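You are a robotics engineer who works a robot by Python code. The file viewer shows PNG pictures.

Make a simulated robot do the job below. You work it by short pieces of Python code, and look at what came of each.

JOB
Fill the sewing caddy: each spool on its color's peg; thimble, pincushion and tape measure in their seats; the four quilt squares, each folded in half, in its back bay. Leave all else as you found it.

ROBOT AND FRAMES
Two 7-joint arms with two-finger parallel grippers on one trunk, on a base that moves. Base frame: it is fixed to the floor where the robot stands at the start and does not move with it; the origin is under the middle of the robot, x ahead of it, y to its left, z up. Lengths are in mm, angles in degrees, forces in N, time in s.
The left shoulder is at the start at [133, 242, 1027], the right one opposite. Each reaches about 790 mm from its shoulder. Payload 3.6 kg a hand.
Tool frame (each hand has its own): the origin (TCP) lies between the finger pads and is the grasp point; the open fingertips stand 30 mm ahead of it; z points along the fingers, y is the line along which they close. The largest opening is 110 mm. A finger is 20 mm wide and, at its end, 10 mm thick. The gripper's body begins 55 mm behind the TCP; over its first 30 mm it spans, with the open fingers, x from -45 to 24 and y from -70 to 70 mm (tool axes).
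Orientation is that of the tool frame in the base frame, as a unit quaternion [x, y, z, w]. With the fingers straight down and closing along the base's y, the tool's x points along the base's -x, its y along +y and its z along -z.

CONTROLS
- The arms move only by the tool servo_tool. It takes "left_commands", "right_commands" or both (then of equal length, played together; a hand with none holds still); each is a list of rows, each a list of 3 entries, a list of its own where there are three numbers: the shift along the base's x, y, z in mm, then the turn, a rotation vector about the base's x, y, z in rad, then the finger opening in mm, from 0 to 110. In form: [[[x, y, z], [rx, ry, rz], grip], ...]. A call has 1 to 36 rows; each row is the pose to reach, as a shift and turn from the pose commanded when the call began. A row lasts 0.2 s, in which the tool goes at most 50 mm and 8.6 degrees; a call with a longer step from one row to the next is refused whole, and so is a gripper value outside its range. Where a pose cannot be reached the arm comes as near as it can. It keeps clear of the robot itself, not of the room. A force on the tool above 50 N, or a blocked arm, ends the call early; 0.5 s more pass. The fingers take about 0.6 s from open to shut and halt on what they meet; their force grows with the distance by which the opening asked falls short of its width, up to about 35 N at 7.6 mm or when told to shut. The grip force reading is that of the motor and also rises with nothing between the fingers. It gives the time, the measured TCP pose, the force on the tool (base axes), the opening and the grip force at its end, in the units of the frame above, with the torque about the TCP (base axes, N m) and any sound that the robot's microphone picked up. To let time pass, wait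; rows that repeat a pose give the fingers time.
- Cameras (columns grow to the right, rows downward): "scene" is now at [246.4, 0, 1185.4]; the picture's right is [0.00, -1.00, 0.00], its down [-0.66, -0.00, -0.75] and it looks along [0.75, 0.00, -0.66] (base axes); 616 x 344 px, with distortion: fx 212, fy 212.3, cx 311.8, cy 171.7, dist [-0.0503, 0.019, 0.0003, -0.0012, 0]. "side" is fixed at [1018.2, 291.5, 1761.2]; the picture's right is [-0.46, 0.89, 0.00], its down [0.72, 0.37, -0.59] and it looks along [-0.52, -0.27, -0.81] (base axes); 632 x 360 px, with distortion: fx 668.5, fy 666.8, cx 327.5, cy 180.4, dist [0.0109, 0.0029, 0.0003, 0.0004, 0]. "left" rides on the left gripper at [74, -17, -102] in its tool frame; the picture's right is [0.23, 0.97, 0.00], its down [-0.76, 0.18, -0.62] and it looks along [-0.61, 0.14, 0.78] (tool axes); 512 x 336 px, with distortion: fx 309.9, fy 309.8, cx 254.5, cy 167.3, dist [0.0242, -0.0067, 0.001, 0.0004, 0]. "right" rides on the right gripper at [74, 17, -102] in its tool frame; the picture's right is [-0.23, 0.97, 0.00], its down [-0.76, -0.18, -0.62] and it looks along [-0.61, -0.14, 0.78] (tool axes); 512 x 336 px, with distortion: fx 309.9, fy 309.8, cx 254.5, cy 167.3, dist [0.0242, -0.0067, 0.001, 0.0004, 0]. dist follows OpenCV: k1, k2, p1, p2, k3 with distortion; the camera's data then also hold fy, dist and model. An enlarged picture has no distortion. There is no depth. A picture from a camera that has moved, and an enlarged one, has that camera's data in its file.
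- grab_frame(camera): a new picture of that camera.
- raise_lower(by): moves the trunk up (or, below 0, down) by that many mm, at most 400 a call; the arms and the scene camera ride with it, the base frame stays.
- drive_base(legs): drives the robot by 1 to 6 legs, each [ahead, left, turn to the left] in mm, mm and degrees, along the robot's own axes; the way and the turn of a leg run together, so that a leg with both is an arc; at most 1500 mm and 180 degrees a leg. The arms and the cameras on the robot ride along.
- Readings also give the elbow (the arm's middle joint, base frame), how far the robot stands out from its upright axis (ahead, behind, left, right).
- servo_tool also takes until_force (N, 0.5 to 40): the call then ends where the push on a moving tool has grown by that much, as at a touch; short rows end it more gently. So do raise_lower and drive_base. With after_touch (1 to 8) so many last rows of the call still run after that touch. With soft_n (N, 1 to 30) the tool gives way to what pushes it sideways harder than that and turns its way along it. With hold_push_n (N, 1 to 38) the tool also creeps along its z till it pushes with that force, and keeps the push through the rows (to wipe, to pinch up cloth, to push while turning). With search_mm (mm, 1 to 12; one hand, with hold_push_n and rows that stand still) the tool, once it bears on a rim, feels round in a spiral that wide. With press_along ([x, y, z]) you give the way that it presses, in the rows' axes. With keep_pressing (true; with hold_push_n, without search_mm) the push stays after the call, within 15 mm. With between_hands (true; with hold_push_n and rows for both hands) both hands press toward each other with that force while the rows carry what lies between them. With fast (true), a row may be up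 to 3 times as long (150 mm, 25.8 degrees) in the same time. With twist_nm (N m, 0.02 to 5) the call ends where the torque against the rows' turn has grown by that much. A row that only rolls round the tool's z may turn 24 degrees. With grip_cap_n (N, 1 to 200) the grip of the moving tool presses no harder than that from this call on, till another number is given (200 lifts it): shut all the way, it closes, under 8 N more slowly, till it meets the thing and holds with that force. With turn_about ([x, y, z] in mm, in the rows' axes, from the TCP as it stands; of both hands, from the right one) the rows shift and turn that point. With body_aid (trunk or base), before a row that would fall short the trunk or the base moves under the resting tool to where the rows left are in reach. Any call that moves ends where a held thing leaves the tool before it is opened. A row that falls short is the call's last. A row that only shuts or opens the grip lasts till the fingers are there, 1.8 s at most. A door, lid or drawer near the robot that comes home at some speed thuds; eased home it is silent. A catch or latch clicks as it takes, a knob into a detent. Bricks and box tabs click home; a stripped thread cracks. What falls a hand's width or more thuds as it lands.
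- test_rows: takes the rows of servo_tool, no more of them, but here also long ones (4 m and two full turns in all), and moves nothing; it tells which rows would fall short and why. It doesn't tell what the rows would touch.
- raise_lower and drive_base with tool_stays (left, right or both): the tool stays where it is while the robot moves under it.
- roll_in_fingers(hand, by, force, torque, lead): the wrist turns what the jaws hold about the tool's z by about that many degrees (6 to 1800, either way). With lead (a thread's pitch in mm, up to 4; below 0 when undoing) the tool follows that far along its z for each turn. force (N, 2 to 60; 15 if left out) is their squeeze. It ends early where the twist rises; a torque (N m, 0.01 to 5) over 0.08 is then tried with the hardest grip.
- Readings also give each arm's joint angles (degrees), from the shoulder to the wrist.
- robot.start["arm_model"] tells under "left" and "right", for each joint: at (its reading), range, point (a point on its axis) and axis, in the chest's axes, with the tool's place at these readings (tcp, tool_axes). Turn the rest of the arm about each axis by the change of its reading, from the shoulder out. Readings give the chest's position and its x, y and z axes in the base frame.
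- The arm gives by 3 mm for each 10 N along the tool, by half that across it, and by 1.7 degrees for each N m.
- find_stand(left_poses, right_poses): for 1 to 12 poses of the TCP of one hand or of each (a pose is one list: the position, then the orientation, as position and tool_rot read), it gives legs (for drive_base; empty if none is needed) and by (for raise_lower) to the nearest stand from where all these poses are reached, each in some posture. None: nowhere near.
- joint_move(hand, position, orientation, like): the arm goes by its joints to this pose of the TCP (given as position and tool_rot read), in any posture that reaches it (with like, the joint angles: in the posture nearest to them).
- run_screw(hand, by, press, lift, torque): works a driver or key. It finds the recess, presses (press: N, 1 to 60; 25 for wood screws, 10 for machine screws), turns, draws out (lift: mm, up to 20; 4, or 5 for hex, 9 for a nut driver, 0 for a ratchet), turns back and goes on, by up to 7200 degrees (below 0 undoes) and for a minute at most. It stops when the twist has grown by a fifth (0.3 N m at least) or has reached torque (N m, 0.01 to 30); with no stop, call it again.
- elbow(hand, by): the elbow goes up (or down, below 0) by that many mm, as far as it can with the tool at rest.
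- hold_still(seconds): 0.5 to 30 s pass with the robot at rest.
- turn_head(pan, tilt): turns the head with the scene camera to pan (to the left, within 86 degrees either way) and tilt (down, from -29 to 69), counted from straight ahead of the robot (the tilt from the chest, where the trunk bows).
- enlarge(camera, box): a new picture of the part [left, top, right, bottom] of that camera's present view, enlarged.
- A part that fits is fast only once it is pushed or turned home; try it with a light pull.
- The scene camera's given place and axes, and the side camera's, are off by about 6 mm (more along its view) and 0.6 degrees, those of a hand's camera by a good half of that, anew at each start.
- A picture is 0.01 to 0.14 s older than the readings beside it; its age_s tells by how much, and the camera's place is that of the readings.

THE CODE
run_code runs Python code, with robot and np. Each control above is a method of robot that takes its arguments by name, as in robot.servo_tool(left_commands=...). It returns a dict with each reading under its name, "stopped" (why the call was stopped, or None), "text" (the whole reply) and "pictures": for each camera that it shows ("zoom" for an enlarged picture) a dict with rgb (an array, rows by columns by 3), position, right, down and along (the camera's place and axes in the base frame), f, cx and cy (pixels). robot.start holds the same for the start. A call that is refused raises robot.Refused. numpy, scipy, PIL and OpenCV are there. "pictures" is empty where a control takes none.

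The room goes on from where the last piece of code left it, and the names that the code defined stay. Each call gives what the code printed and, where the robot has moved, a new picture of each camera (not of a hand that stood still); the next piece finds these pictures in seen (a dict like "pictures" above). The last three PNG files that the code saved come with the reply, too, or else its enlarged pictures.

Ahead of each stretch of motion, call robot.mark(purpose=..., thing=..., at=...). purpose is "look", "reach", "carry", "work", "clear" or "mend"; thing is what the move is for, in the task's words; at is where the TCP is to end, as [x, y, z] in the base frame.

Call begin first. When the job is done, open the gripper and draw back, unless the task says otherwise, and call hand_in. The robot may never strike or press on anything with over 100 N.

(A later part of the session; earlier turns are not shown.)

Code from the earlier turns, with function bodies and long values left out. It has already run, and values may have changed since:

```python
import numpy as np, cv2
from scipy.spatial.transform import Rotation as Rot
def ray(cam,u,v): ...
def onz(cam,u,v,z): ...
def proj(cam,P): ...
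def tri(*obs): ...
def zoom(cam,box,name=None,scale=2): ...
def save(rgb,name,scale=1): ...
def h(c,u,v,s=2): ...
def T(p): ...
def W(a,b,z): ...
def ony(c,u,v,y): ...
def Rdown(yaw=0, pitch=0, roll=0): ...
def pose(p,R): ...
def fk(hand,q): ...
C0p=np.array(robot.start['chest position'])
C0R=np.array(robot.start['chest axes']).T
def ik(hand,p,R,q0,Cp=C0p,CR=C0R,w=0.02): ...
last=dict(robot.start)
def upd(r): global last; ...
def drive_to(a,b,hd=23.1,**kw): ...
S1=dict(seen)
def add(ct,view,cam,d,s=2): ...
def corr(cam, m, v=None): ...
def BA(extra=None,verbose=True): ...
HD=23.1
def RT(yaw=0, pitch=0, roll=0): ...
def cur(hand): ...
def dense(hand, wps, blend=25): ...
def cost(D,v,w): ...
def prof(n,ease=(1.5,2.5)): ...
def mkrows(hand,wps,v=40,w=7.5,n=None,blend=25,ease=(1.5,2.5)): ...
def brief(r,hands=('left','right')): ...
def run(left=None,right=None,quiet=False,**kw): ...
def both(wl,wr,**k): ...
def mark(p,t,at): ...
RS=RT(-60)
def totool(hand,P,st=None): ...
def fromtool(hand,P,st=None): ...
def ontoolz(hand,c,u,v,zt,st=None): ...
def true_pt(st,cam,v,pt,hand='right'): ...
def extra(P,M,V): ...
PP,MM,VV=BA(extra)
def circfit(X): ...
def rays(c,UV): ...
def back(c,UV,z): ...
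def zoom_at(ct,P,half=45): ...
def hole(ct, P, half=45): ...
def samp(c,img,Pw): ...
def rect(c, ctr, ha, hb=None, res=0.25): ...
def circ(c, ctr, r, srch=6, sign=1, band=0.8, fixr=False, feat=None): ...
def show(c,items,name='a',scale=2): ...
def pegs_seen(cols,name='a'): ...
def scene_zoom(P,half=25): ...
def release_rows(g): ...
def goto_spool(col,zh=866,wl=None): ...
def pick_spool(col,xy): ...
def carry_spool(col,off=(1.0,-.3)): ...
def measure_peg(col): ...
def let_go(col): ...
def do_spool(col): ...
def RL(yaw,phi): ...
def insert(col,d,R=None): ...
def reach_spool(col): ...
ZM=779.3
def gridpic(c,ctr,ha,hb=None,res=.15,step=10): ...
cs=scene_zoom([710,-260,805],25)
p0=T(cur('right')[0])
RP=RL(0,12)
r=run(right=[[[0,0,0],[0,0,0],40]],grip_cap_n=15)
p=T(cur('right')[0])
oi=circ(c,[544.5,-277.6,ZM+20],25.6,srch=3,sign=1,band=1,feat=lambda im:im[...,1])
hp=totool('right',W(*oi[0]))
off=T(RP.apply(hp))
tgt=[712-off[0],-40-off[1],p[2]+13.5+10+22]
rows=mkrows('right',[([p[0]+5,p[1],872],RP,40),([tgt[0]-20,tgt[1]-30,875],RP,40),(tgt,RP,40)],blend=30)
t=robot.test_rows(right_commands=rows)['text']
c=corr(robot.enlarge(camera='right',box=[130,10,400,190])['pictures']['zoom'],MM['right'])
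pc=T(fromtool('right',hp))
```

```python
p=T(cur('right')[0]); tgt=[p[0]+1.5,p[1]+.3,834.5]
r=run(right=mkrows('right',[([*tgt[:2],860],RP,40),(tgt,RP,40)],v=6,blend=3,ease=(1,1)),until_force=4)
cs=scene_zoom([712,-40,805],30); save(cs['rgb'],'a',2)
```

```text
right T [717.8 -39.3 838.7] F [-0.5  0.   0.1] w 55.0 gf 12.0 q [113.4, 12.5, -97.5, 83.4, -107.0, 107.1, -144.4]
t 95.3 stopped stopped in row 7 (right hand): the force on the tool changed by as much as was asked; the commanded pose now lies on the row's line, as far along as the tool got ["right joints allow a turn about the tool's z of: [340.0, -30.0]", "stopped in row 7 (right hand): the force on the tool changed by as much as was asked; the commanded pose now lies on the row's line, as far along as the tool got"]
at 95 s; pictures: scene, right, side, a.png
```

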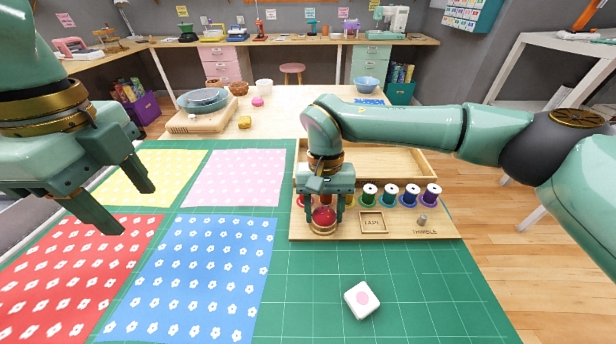

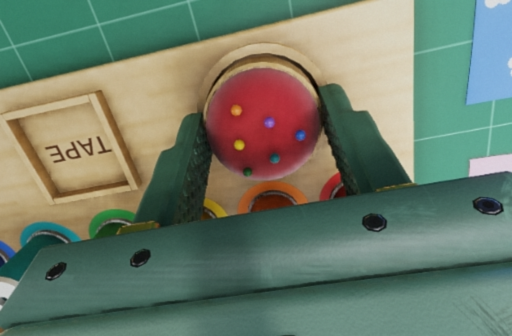

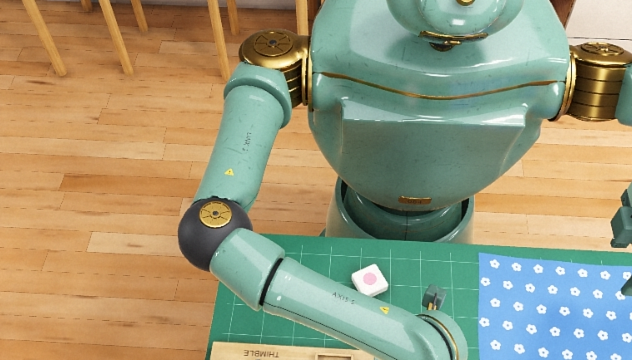

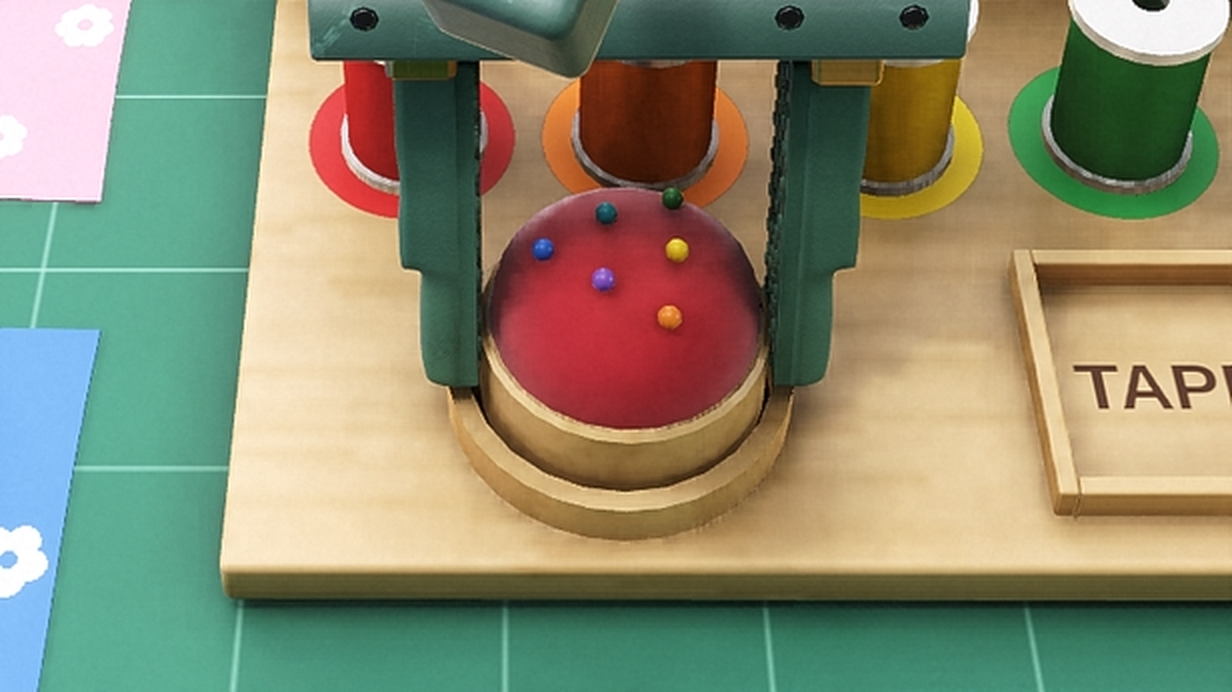

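```python
p0=T(cur('right')[0]); mark('clear','pincushion',[p0[0],p0[1],875]); run(right=release_rows(68),quiet=True)
RTa=RT(-59.8); tgt=[556,-101.3,819.5]
mark('reach','tape measure',tgt)
rows=mkrows('right',[([p0[0]-3,p0[1],882],None,68),([tgt[0]+10,tgt[1]+3,865],RTa,64),([tgt[0],tgt[1],842],RTa,64),(tgt,RTa,64)],blend=18,ease=(1.5,4))
t=robot.test_rows(right_commands=rows)['text']; print(t); assert 'every' in t
run(right=rows)
r=run(right=[[[0,0,0],[0,0,0],30]],grip_cap_n=15)
assert 42<r['right_gripper_width']<49
p=T(cur('right')[0]); c=corr(robot.enlarge(camera='right',box=[130,30,400,210])['pictures']['zoom'],MM['right'])
oi=circ(c,[556,-101.3,799.5],10.8,srch=3,sign=1,band=.8,feat=lambda im:im[...,1]); hp=totool('right',W(*oi[0])); print(oi,hp); show(c,[oi[:2]],'b')
R0_=RT(0); off=T(R0_.apply(hp)); tgt=[712.2-off[0],-150-off[1],p[2]+14.5+7.5+22]; mark('carry','tape measure',[*tgt[:2],834])
rows=mkrows('right',[([p[0],p[1],865],RTa,30),([tgt[0]-30,tgt[1]+8,870],R0_,30),(tgt,R0_,30)],blend=30)
t=robot.test_rows(right_commands=rows)['text']; print(t); assert 'every' in t
run(right=rows)
c=corr(robot.enlarge(camera='right',box=[130,0,400,180])['pictures']['zoom'],MM['right']); pc=T(fromtool('right',hp)); print(pc)
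save(np.hstack([gridpic(c,[712,-150,801.5],45),gridpic(c,[712,-150,pc[2]-3],45)]),'a')
```

```text
every row is in reach
right T [ 555.6 -101.8  818.8] F [ 0.1 -0.1  0.1] w 65.0 gf 0.1 q [105.8, 28.6, -91.8, 135.5, -128.9, 109.1, -47.9]
t 98.8 stopped None ["right joints allow a turn about the tool's z of: [250.0, -140.0]"]
right T [ 555.7 -102.   819.2] F [-1.2 -0.7  1.9] w 45.4 gf 12.8 q [105.8, 28.7, -91.7, 135.4, -128.6, 109.1, -48.1]
t 100.3 stopped None ["right joints allow a turn about the tool's z of: [250.0, -140.0]"]
(array([ 555.5, -101.9,  799.5]), np.float64(10.82992088383115), 72, 0.11603936766361211) [ 0.3 -0.1 19.7]
every row is in reach
right T [ 713.1 -149.7  863. ] F [ 0.1  0.3 -0.2] w 45.1 gf 12.9 q [120.3, 34.4, -100.1, 107.0, -112.8, 100.8, -139.7]
t 103.2 stopped None ["right joints allow a turn about the tool's z of: [340.0, -30.0]"]
[ 712.9 -149.7  843.3]
at 103 s; pictures: scene, right, side, b.png, a.png
```

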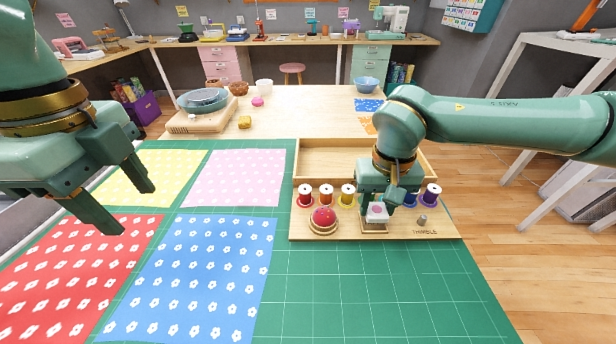

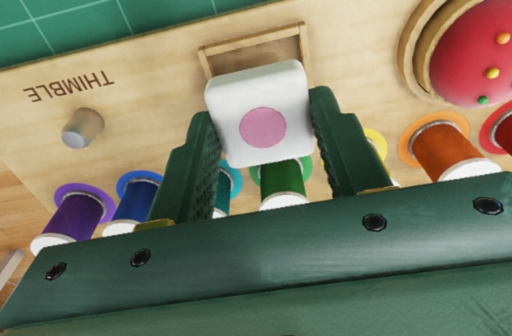

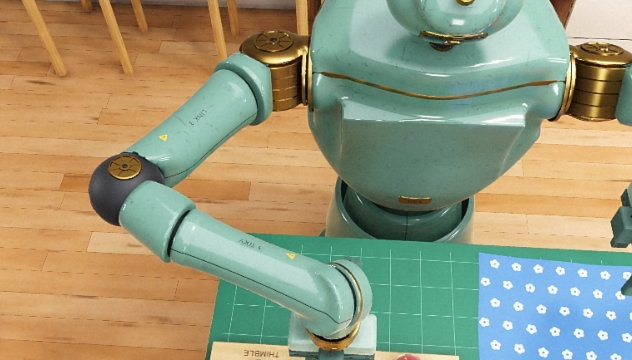

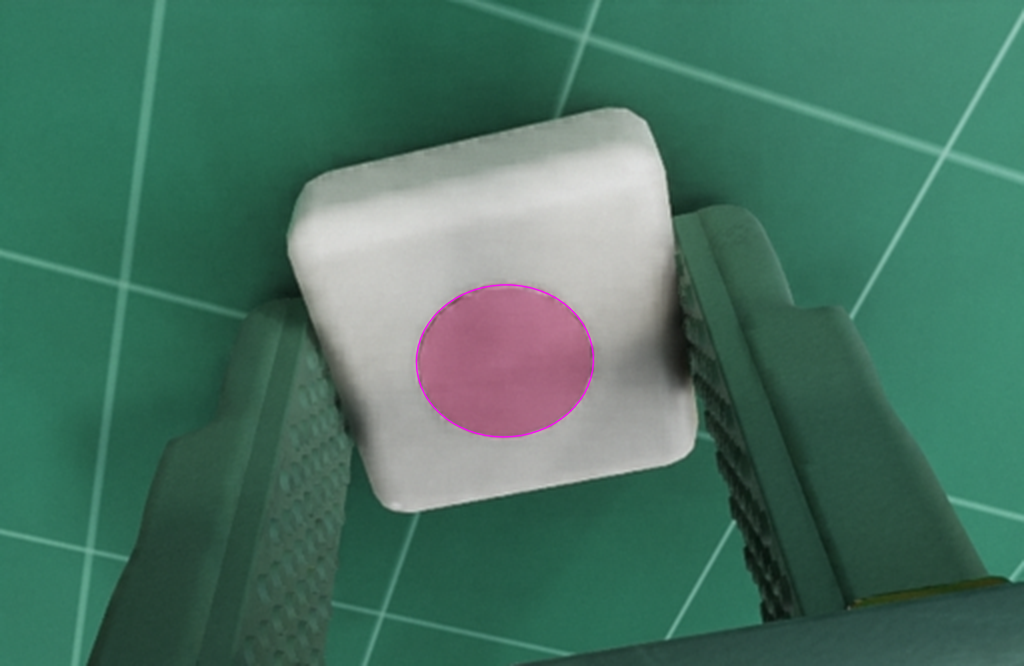

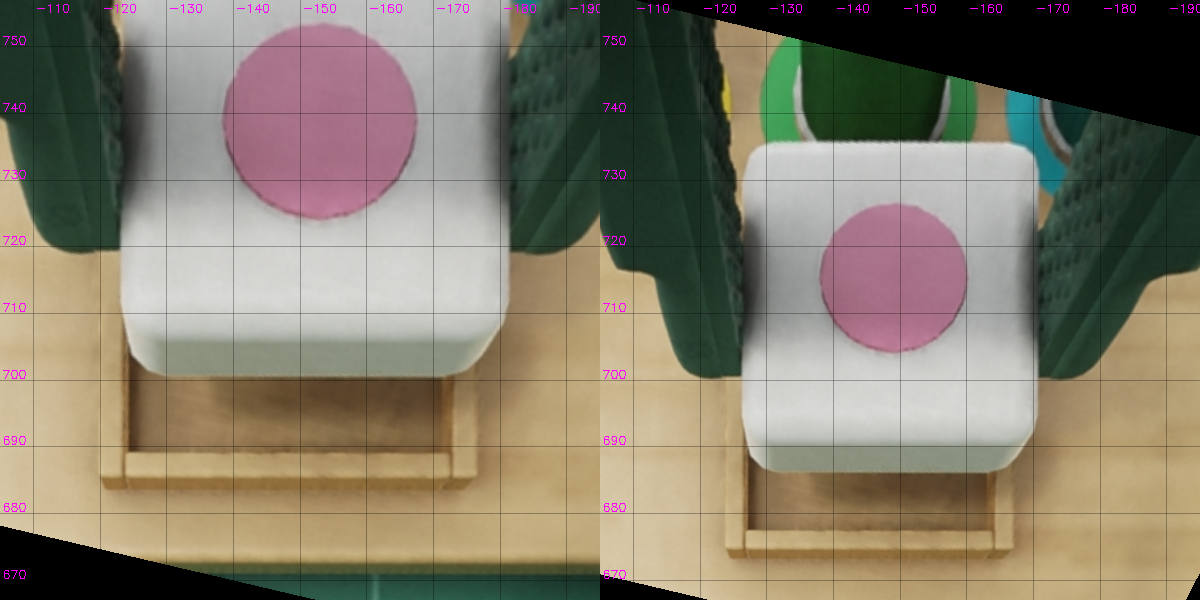

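```python
p=T(cur('right')[0]); tgt=[p[0]+.7,p[1]+.1,831]
r=run(right=mkrows('right',[([*tgt[:2],855],R0_,30),(tgt,R0_,30)],v=6,blend=3,ease=(1,1)),until_force=4)
cs=scene_zoom([712,-150,805],30); save(cs['rgb'],'a',2)
q1=corr(robot.enlarge(camera='scene',box=[0,130,310,344])['pictures']['zoom'],MM['scene'],VV['scene1']); save(q1['rgb'],'b',2)
save(gridpic(q1,[750,330,ZM+1],300,330,res=.55,step=50),'c')
```

```text
right T [ 713.6 -149.7  834.8] F [ 0.3 -0.1  0. ] w 45.1 gf 13.1 q [117.4, 33.9, -101.6, 106.9, -114.9, 98.2, -137.9]
t 105.3 stopped stopped in row 7 (right hand): the force on the tool changed by as much as was asked; the commanded pose now lies on the row's line, as far along as the tool got ["right joints allow a turn about the tool's z of: [340.0, -30.0]", "stopped in row 7 (right hand): the force on the tool changed by as much as was asked; the commanded pose now lies on the row's line, as far along as the tool got"]
at 105 s; pictures: scene, right, side, a.png, b.png, c.png
```

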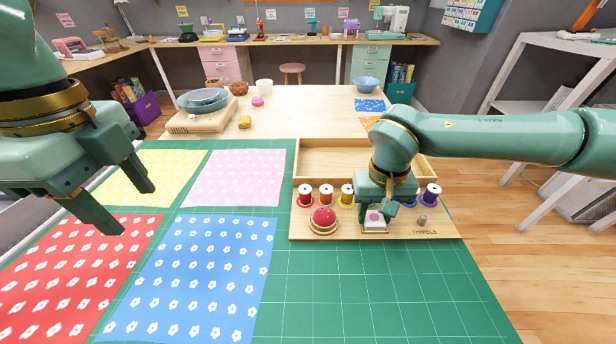

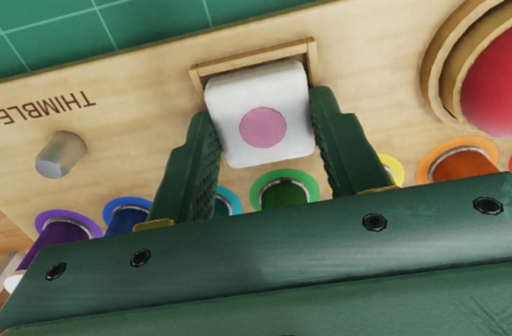

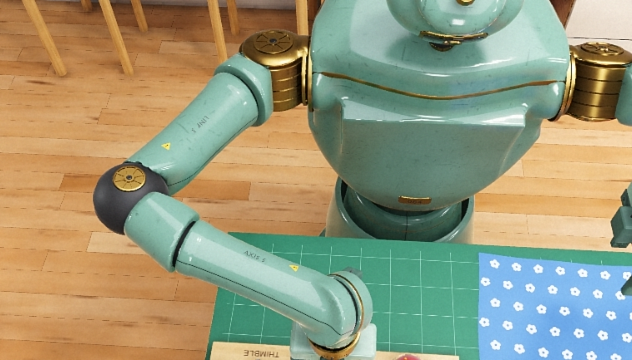

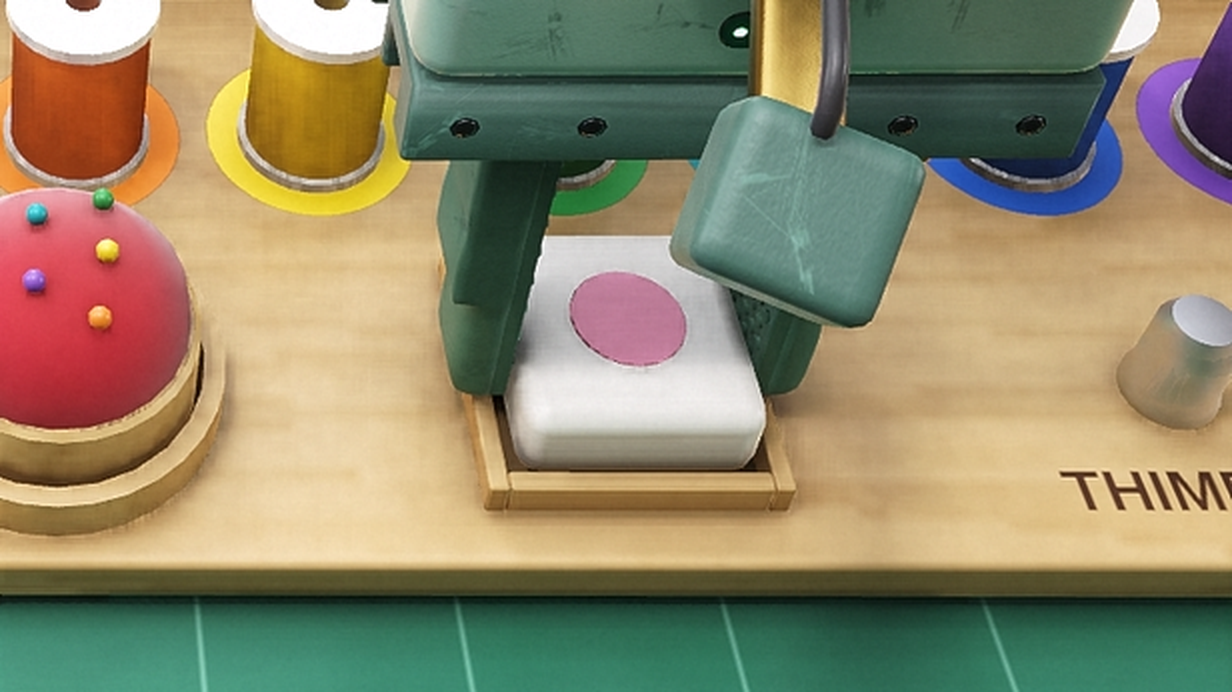

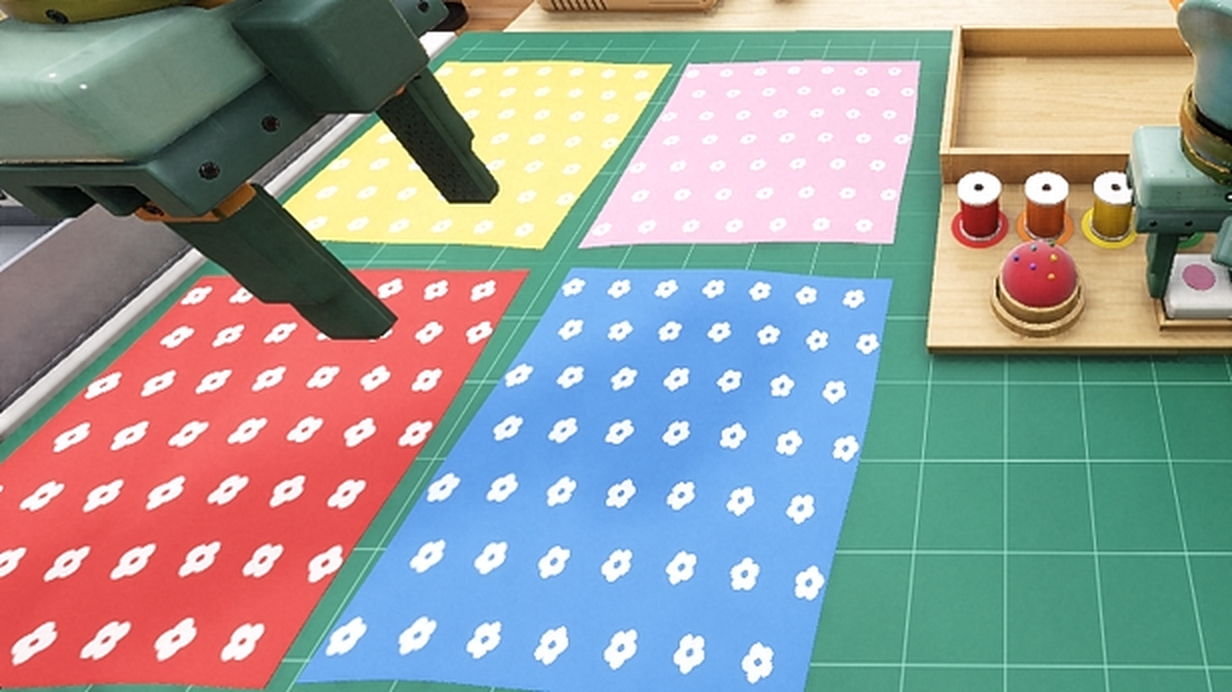

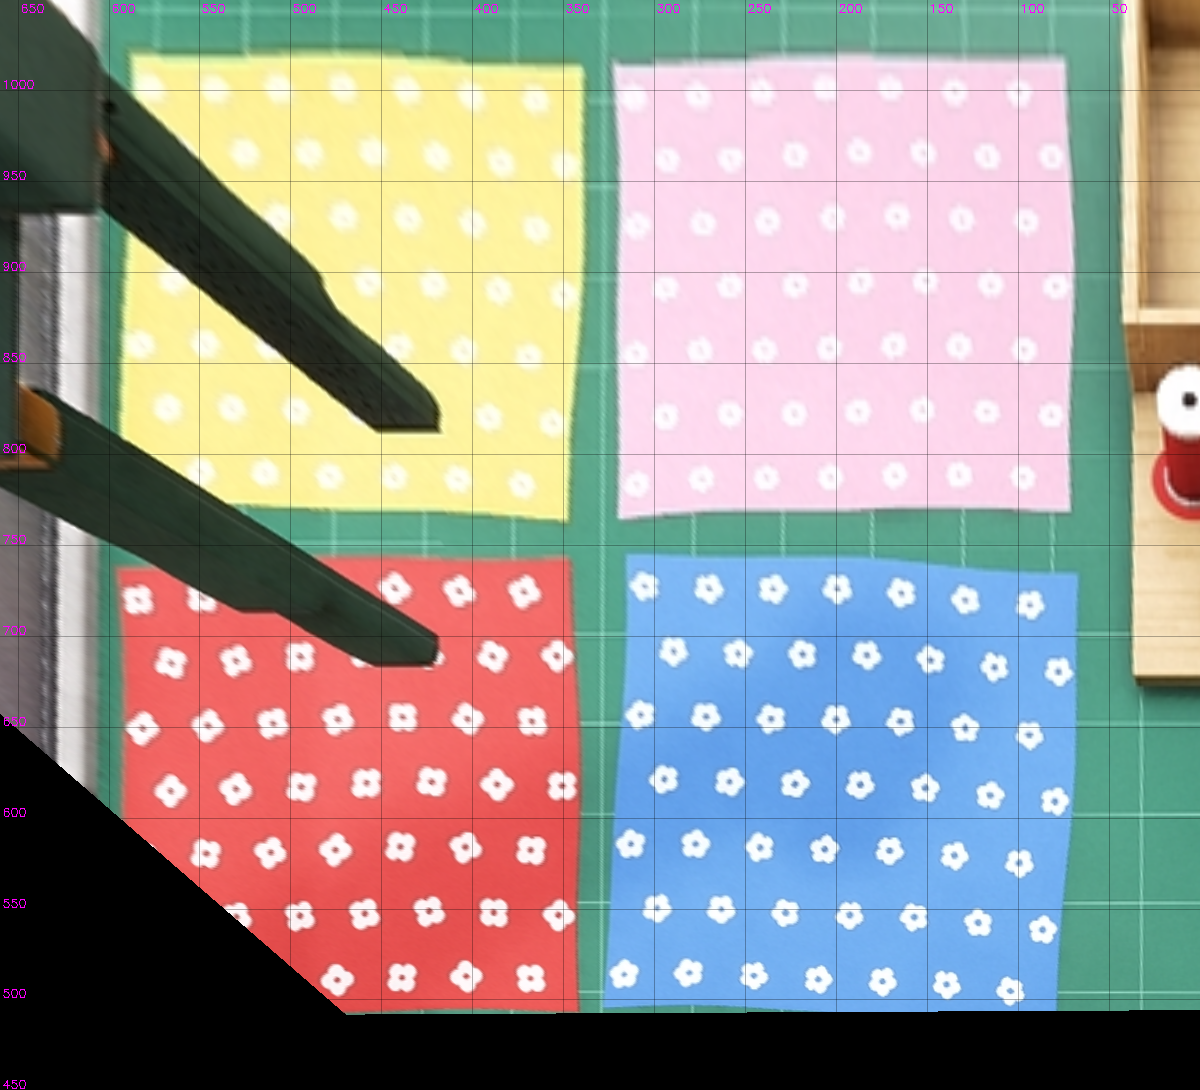

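```python
L1=dict(last)
l1=zoom('left',[0,0,512,230],'a')
s1=zoom('side',[330,150,632,360],'b')
s2=corr(robot.enlarge(camera='scene',box=[270,120,450,200])['pictures']['zoom'],MM['scene'],VV['scene1'])
c0=corr(S1['scene'],MM['scene'],VV['scene1'])
save(np.vstack([gridpic(c0,[915,-150,826.5],115,200,res=.4,step=20),gridpic(s2,[915,-150,792.3],115,200,res=.4,step=20)]),'c')
```

```text
at 105 s; pictures: a.png, b.png, c.png
```

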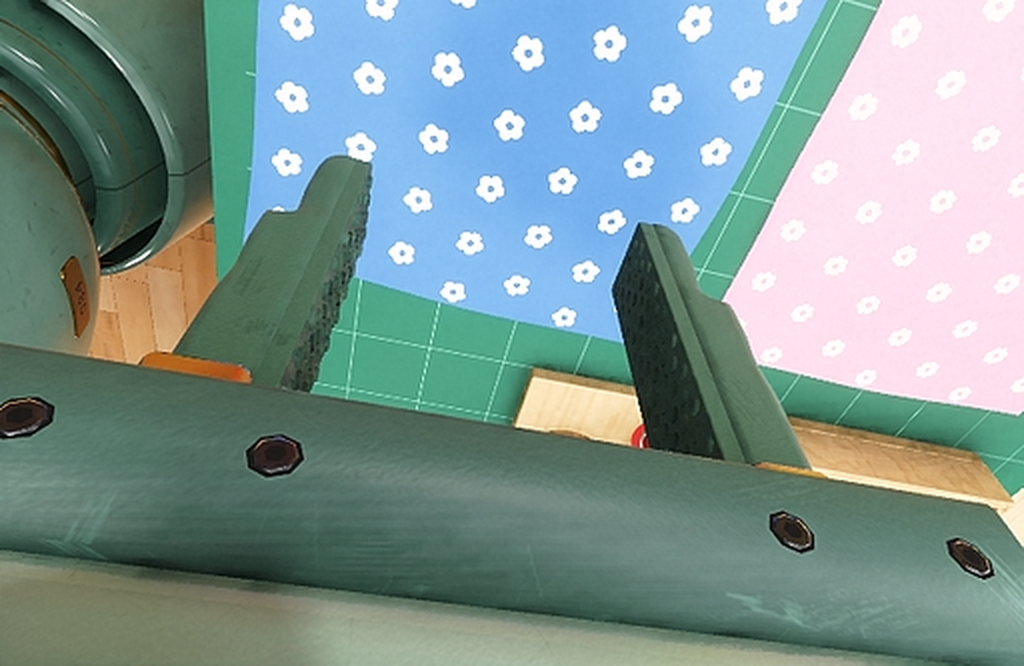

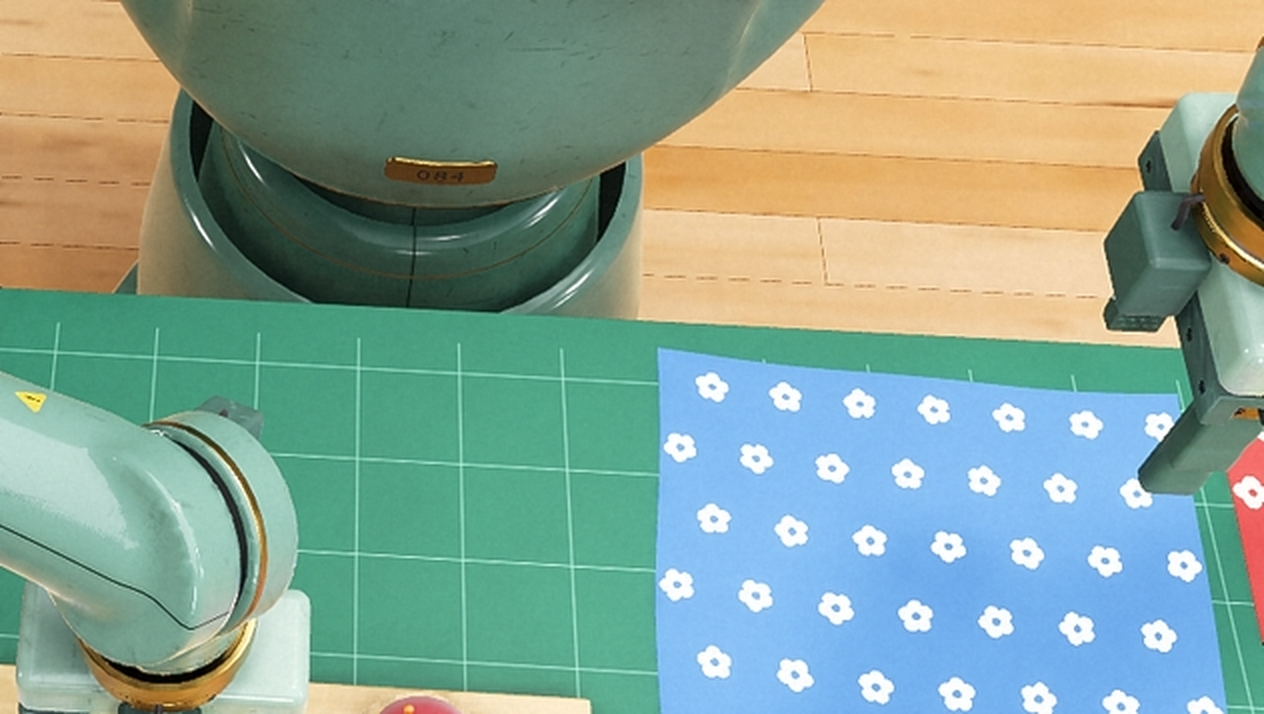

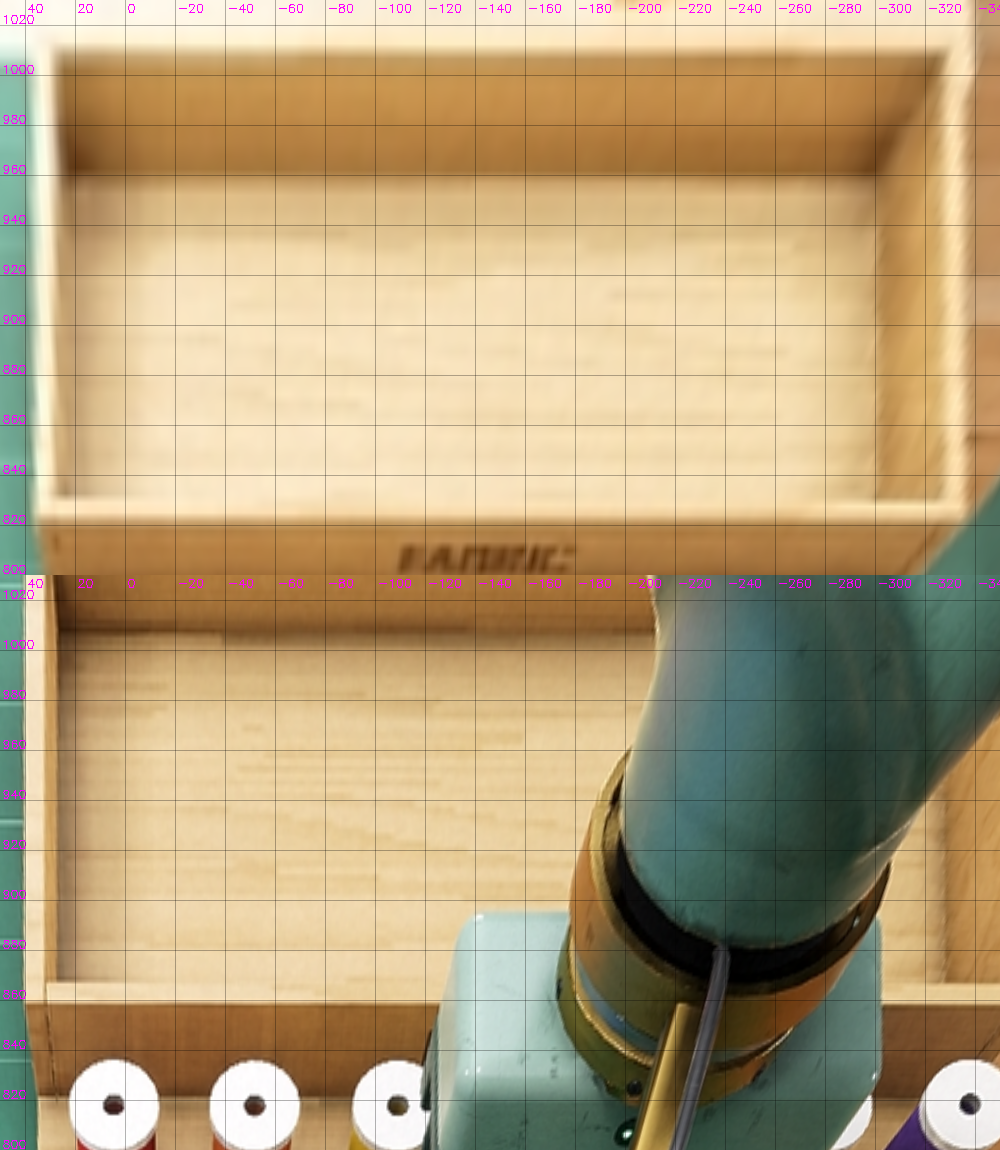

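```python
cl1=corr(l1,MM['left']); cs1=corr(s1,MM['side'])
p,e=tri(h(cl1,74,295),h(cs1,441,171)); print('badge',T(p),e)
print('table edge',[T(onz(*h(cs1,u,v),ZM)) for u,v in[(0,288),(640,320),(1170,349)]])
print('blue front corners',T(onz(*h(cs1,658,348),ZM+1)),T(onz(*h(cs1,1177,394),ZM+1)))
print('left fingers',[ontoolz('left',*h(cl1,u,v),30) for u,v in[(373,163),(639,222),(612,287)]],last['left_gripper_width'])
def chest_at(a,b):
    return W(a,b,0)+Rot.from_euler('z',HD,degrees=True).apply(C0p), Rot.from_euler('z',HD,degrees=True).as_matrix()@C0R
A0=222
for hand,sg in(('left',1),('right',-1)):
    q=last[hand+'_joint angles']
    for nm,a,z,pit in[('near',615,810,0),('near up',640,960,0),('far',892,810,0),('far up',892,960,10),('bay start',975,950,22),('bay mid',920,880,22),('bay end',850,830,22)]:
        q,e,el=ik(hand,W(a,sg*102,z),RT(-90,pit),q,*chest_at(A0,0)); print(hand,nm,q,round(e,1),T(el))
```

```text
badge [347.8 -19.5 725.9] [1.2, 1.2]
table edge [array([ 469.3, -246.5,  779.3]), array([469.2,  71.9, 779.3]), array([470.5, 329.5, 779.3])]
blue front corners [485.2  79.4 780.3] [496.1 327.5 780.3]
left fingers [array([ 13.5, -33.1,  30. ]), array([13.4, 27.8, 30. ]), array([-4.9, 27.6, 30. ])] 60.2
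left near [ 102.8   33.8  -90.3  132.4  119.9 -110.4   44.3] 0.0 [629.1 391.  999.8]
left near up [ 125.5   33.2  -83.2  122.5  150.4 -117.6   40.8] 0.0 [ 618.9  388.  1111.6]
left far [ 104.3   12.7  -87.3   56.9  120.4 -108.5  -11.1] 0.0 [ 665.1  281.6 1005.8]
left far up [ 119.7   16.2  -86.    65.4  127.9 -115.9   -2.1] 0.0 [ 656.5  300.5 1089.2]
left bay start [117.5   8.1 -86.8  46.2 109.9 -98.6 -21.3] 0.0 [ 663.9  256.5 1077.6]
left bay mid [112.6  19.7 -91.3  74.2 103.8 -93.9  -5.7] 0.0 [ 657.9  319.3 1048.5]
left bay end [109.7  27.1 -95.5  95.6  97.3 -92.5   9.2] 0.0 [ 646.   357.9 1030.8]
right near [  96.    33.5  -83.5  132.4 -138.4  119.1  -32.6] 0.0 [ 625.4 -389.9  970.8]
right near up [ 115.1   31.2  -72.   122.5 -121.7  132.3  -44.1] 0.0 [ 633.3 -379.8 1068.6]
right far [ 103.9   12.7  -86.5   56.9 -130.2  109.1  -80.9] 0.0 [ 664.9 -281.8 1004.1]
right far up [ 119.1   16.1  -84.9   65.4 -130.8  116.8  -79.9] 0.0 [ 657.  -300.5 1086.4]
right bay start [ 116.     8.   -83.2   46.2 -134.7  100.6  -82.9] 0.0 [ 664.8 -256.3 1071.7]
right bay mid [ 108.    19.5  -83.7   74.2 -140.7   99.8  -66. ] 0.0 [ 658.8 -318.7 1028. ]
right bay end [ 102.3   27.2  -85.5   95.6 -147.1  101.2  -52.5] 0.0 [ 644.4 -358.4  997.9]
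at 105 s; pictures: none, as the robot has not moved
```

```python
# tie the left camera to its fingers
cR=np.array([l1['right'],l1['down'],l1['along']]).T
MM['left']=MM['left'].copy(); MM['left'][:3]+=cR.T@Rot.from_quat(L1['left_tool_rot']).apply([-4.0,2.7,0])
print([ontoolz('left',*h(corr(l1,MM['left']),u,v),30) for u,v in[(373,163),(639,222),(612,287)]])
def base_ab(): x,y,hh=last['robot x, y, heading']; return T([x,y,0])[:2]
p0=T(cur('right')[0]); mark('clear','tape measure',[p0[0],p0[1],880]); run(right=release_rows(57),quiet=True)
PL=np.array([621,297.]); PR=np.array([611,94.]); B0=197; d=np.array([A0,B0])-base_ab(); print(d)
RB=RT(-92.6); OP=44
mark('reach','blue quilt square',[*PR,812])
l,rr=both([([*(PL-d),885],RB,OP)],[([p0[0]-3,p0[1],888],None,57),([*(PR-d),885],RB,OP)],blend=25)
t=robot.test_rows(left_commands=l,right_commands=rr)['text']; print(t); assert 'short' not in t
run(left=l,right=rr)
r=drive_to(A0,B0); brief(r); print(base_ab(),r['robot x, y, heading'])
```

```text
[array([  9.5, -30.4,  30. ]), array([ 9.4, 30.5, 30. ]), array([-8.9, 30.3, 30. ])]
[ 32.  220.4]
every row is in reach
left T [588.9  76.9 885.1] F [-0.1  0.2  0.2] w 45.1 gf 0.1 q [117.6, 32.9, -89.0, 130.2, 134.6, -108.6, 39.6]
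right T [ 579.2 -126.   885.6] F [0.1 0.2 0.3] w 45.1 gf 0.0 q [113.2, 34.6, -84.1, 133.4, -119.2, 114.5, -26.3]
t 109.3 stopped None ["left joints allow a turn about the tool's z of: [250.0, -180.0]", "right joints allow a turn about the tool's z of: [230.0, -150.0]"]
left T [620.9 300.5 885.1] F [-0.1  0.2 -0.2] w 45.1 gf 0.1 q [117.7, 32.7, -89.1, 130.1, 134.7, -108.7, 39.7]
right T [610.8  97.5 885.2] F [0.4 0.4 0.4] w 45.1 gf 0.1 q [113.2, 34.7, -84.1, 133.3, -119.3, 114.5, -26.4]
t 111.2 stopped None []
[221.3 200.8] [124.8, 271.5, 23.0]
at 111 s; pictures: scene, right, left, side
```

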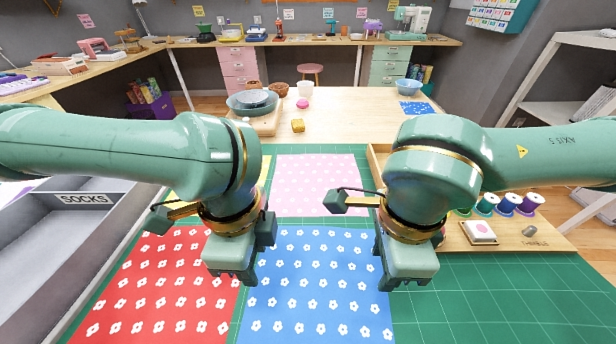

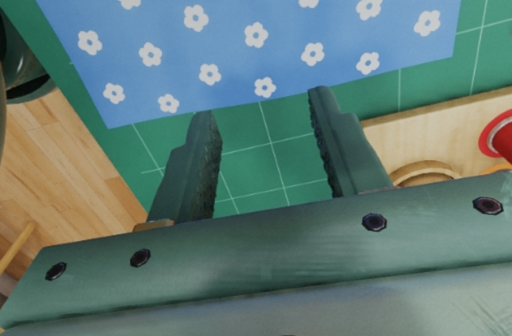

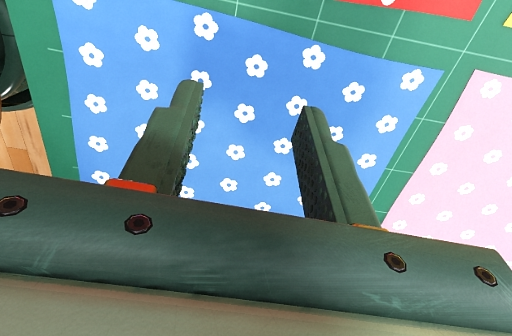

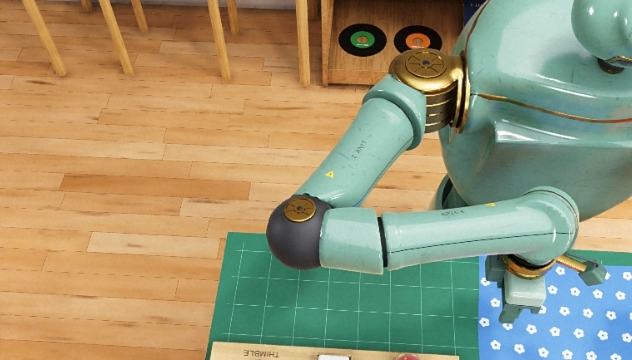

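```python
def hand_views(ctrL,ctrR,name='a',z=781,ha=145,hb=80):
    ims=[]
    for hd,ctr in(('left',ctrL),('right',ctrR)):
        c=corr(robot.enlarge(camera=hd,box=[0,0,512,230])['pictures']['zoom'],MM[hd]); res=.3
        im=gridpic(c,[ctr[0],ctr[1],z],ha,hb,res=res,step=20); p=T(cur(hd)[0])
        cv2.drawMarker(im,(int((ctr[1]+hb-p[1])/res),int((ctr[0]+ha-p[0])/res)),(0,0,0),cv2.MARKER_CROSS,20,2); ims.append(im)
    save(np.hstack(ims),name)
hand_views(PL,PR)
k=zoom('scene',[0,150,260,344],'b')
```

```text
at 111 s; pictures: a.png, b.png
```

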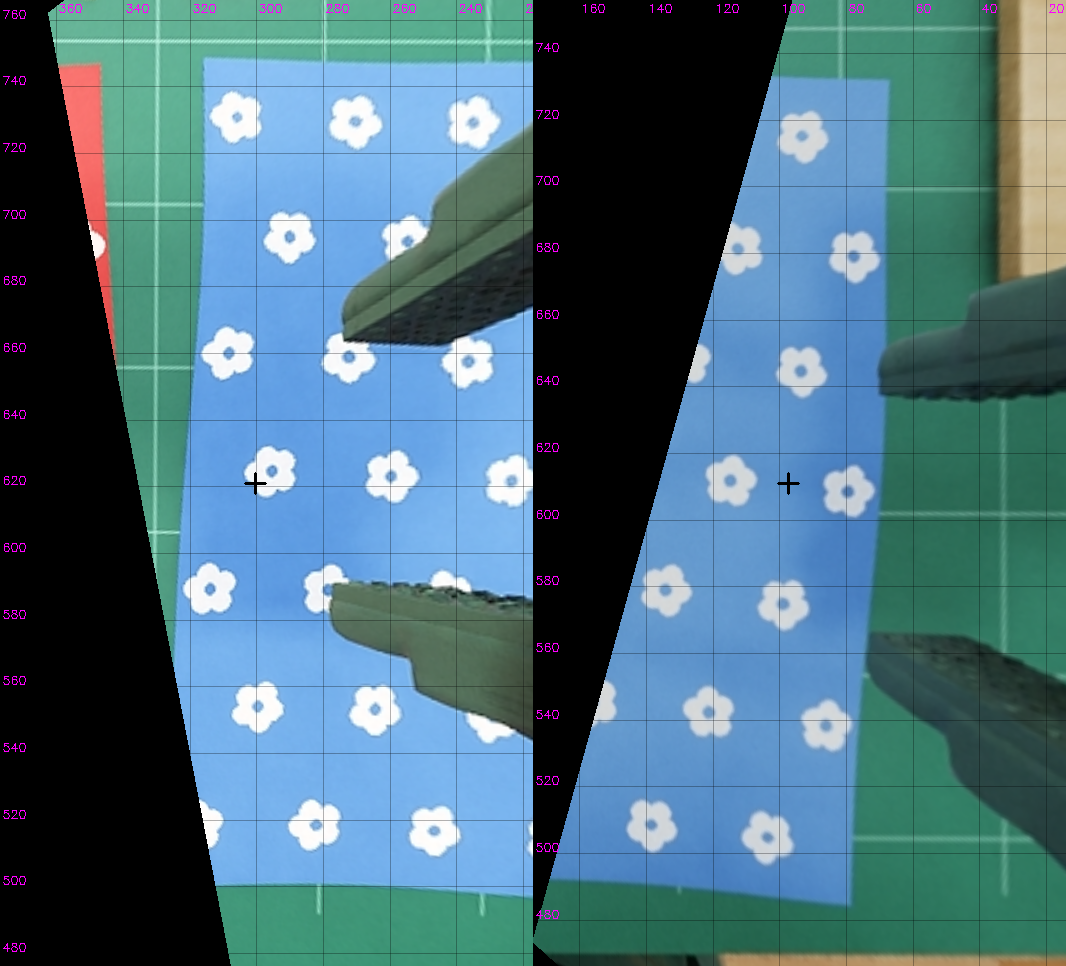

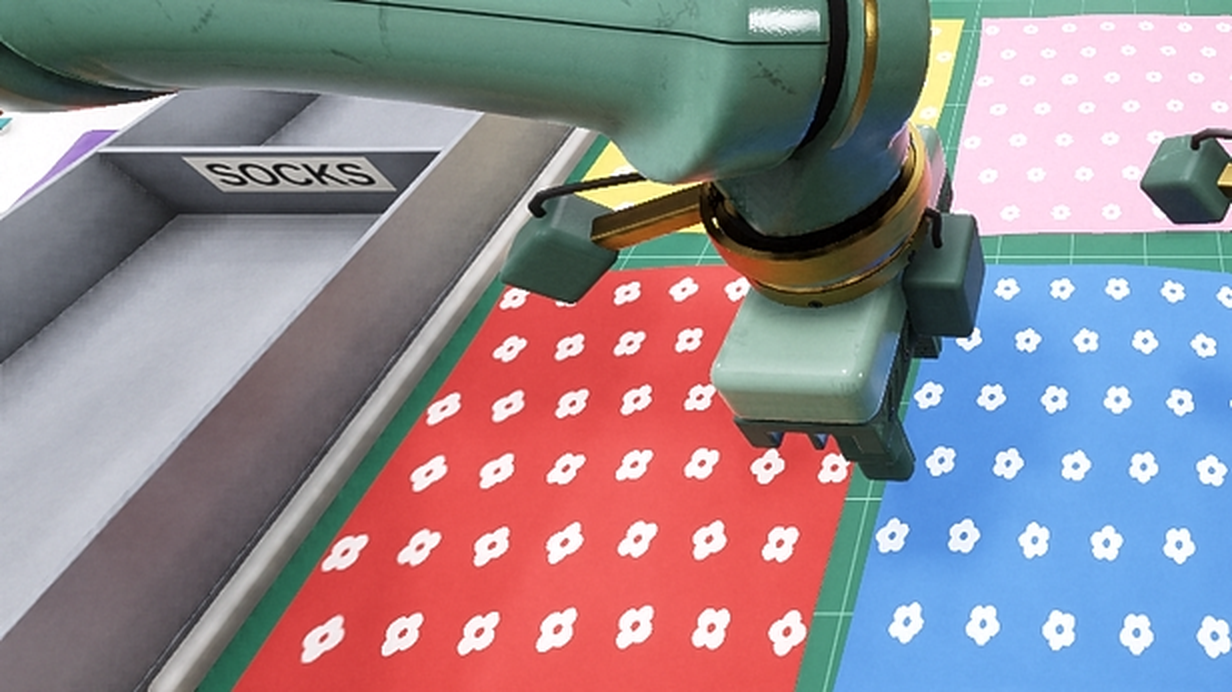

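```python
PL=np.array([624.5,298.]); PR=np.array([610,93.]); RB=RT(-93.5)
l,rr=both([([*PL,850],RB,OP),([*PL,815],RB,OP)],[([*PR,850],RB,OP),([*PR,815],RB,OP)],v=22)
run(left=l,right=rr)
mark('work','blue quilt square',[*PR,811])
z0=[0,0,0]
r=run(left=[[z0,z0,OP]]*3,right=[[z0,z0,OP]]*3,hold_push_n=6,grip_cap_n=200)
```

```text
left T [624.5 297.5 814.6] F [-0.3  0.   0. ] w 45.1 gf 0.1 q [107.1, 32.0, -93.5, 129.6, 120.3, -106.0, 37.9]
right T [610.   92.5 814.6] F [-0.3  0.1  0.6] w 45.1 gf 0.2 q [105.2, 35.8, -91.9, 134.5, -129.2, 108.2, -22.4]
t 113.0 stopped None ["left joints allow a turn about the tool's z of: [240.0, -180.0]", "right joints allow a turn about the tool's z of: [220.0, -160.0]"]
left T [624.5 297.4 811.9] F [-0.4  0.6  6.9] w 41.9 gf 0.7 q [106.6, 32.0, -93.7, 129.7, 119.2, -105.9, 38.0]
right T [609.9  92.7 813. ] F [ 0.2 -0.1  4.7] w 44.2 gf 0.0 q [105.0, 35.8, -92.1, 134.4, -129.4, 108.0, -22.4]
t 114.3 stopped None ["left joints allow a turn about the tool's z of: [240.0, -180.0]", "right joints allow a turn about the tool's z of: [220.0, -160.0]"]
at 114 s; pictures: scene, right, left, side
```

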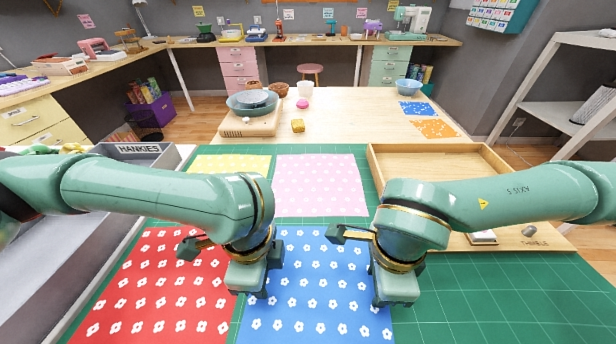

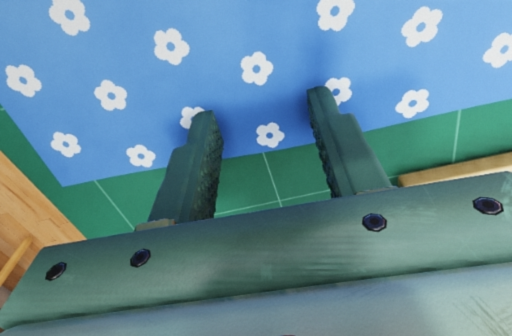

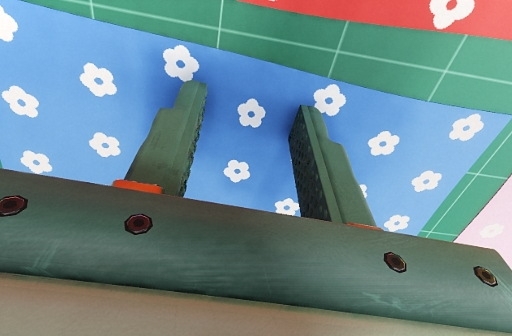

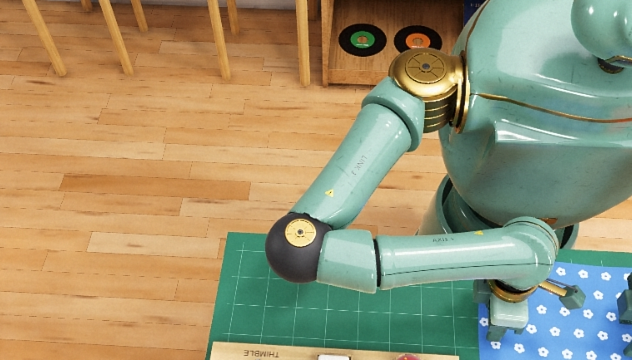

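```python
rows=[[z0,z0,g] for g in (30,15,0,0,0)]
r=run(left=rows,right=rows,hold_push_n=6)
zoom('left',[100,0,420,210],'a'); zoom('right',[100,0,420,210],'b'); k=zoom('scene',[200,200,430,344],'c')
```

```text
left T [624.2 297.3 811.9] F [-1.   1.   6.4] w 1.9 gf 35.2 q [106.6, 32.1, -93.6, 129.8, 119.1, -105.7, 37.6]
right T [609.9  93.  813. ] F [-0.2  0.1  5.3] w 1.9 gf 34.7 q [105.0, 35.8, -92.1, 134.4, -129.4, 107.9, -22.4]
t 116.7 stopped None ["left joints allow a turn about the tool's z of: [240.0, -180.0]", "right joints allow a turn about the tool's z of: [220.0, -160.0]"]
at 117 s; pictures: scene, right, left, side, a.png, b.png, c.png
```

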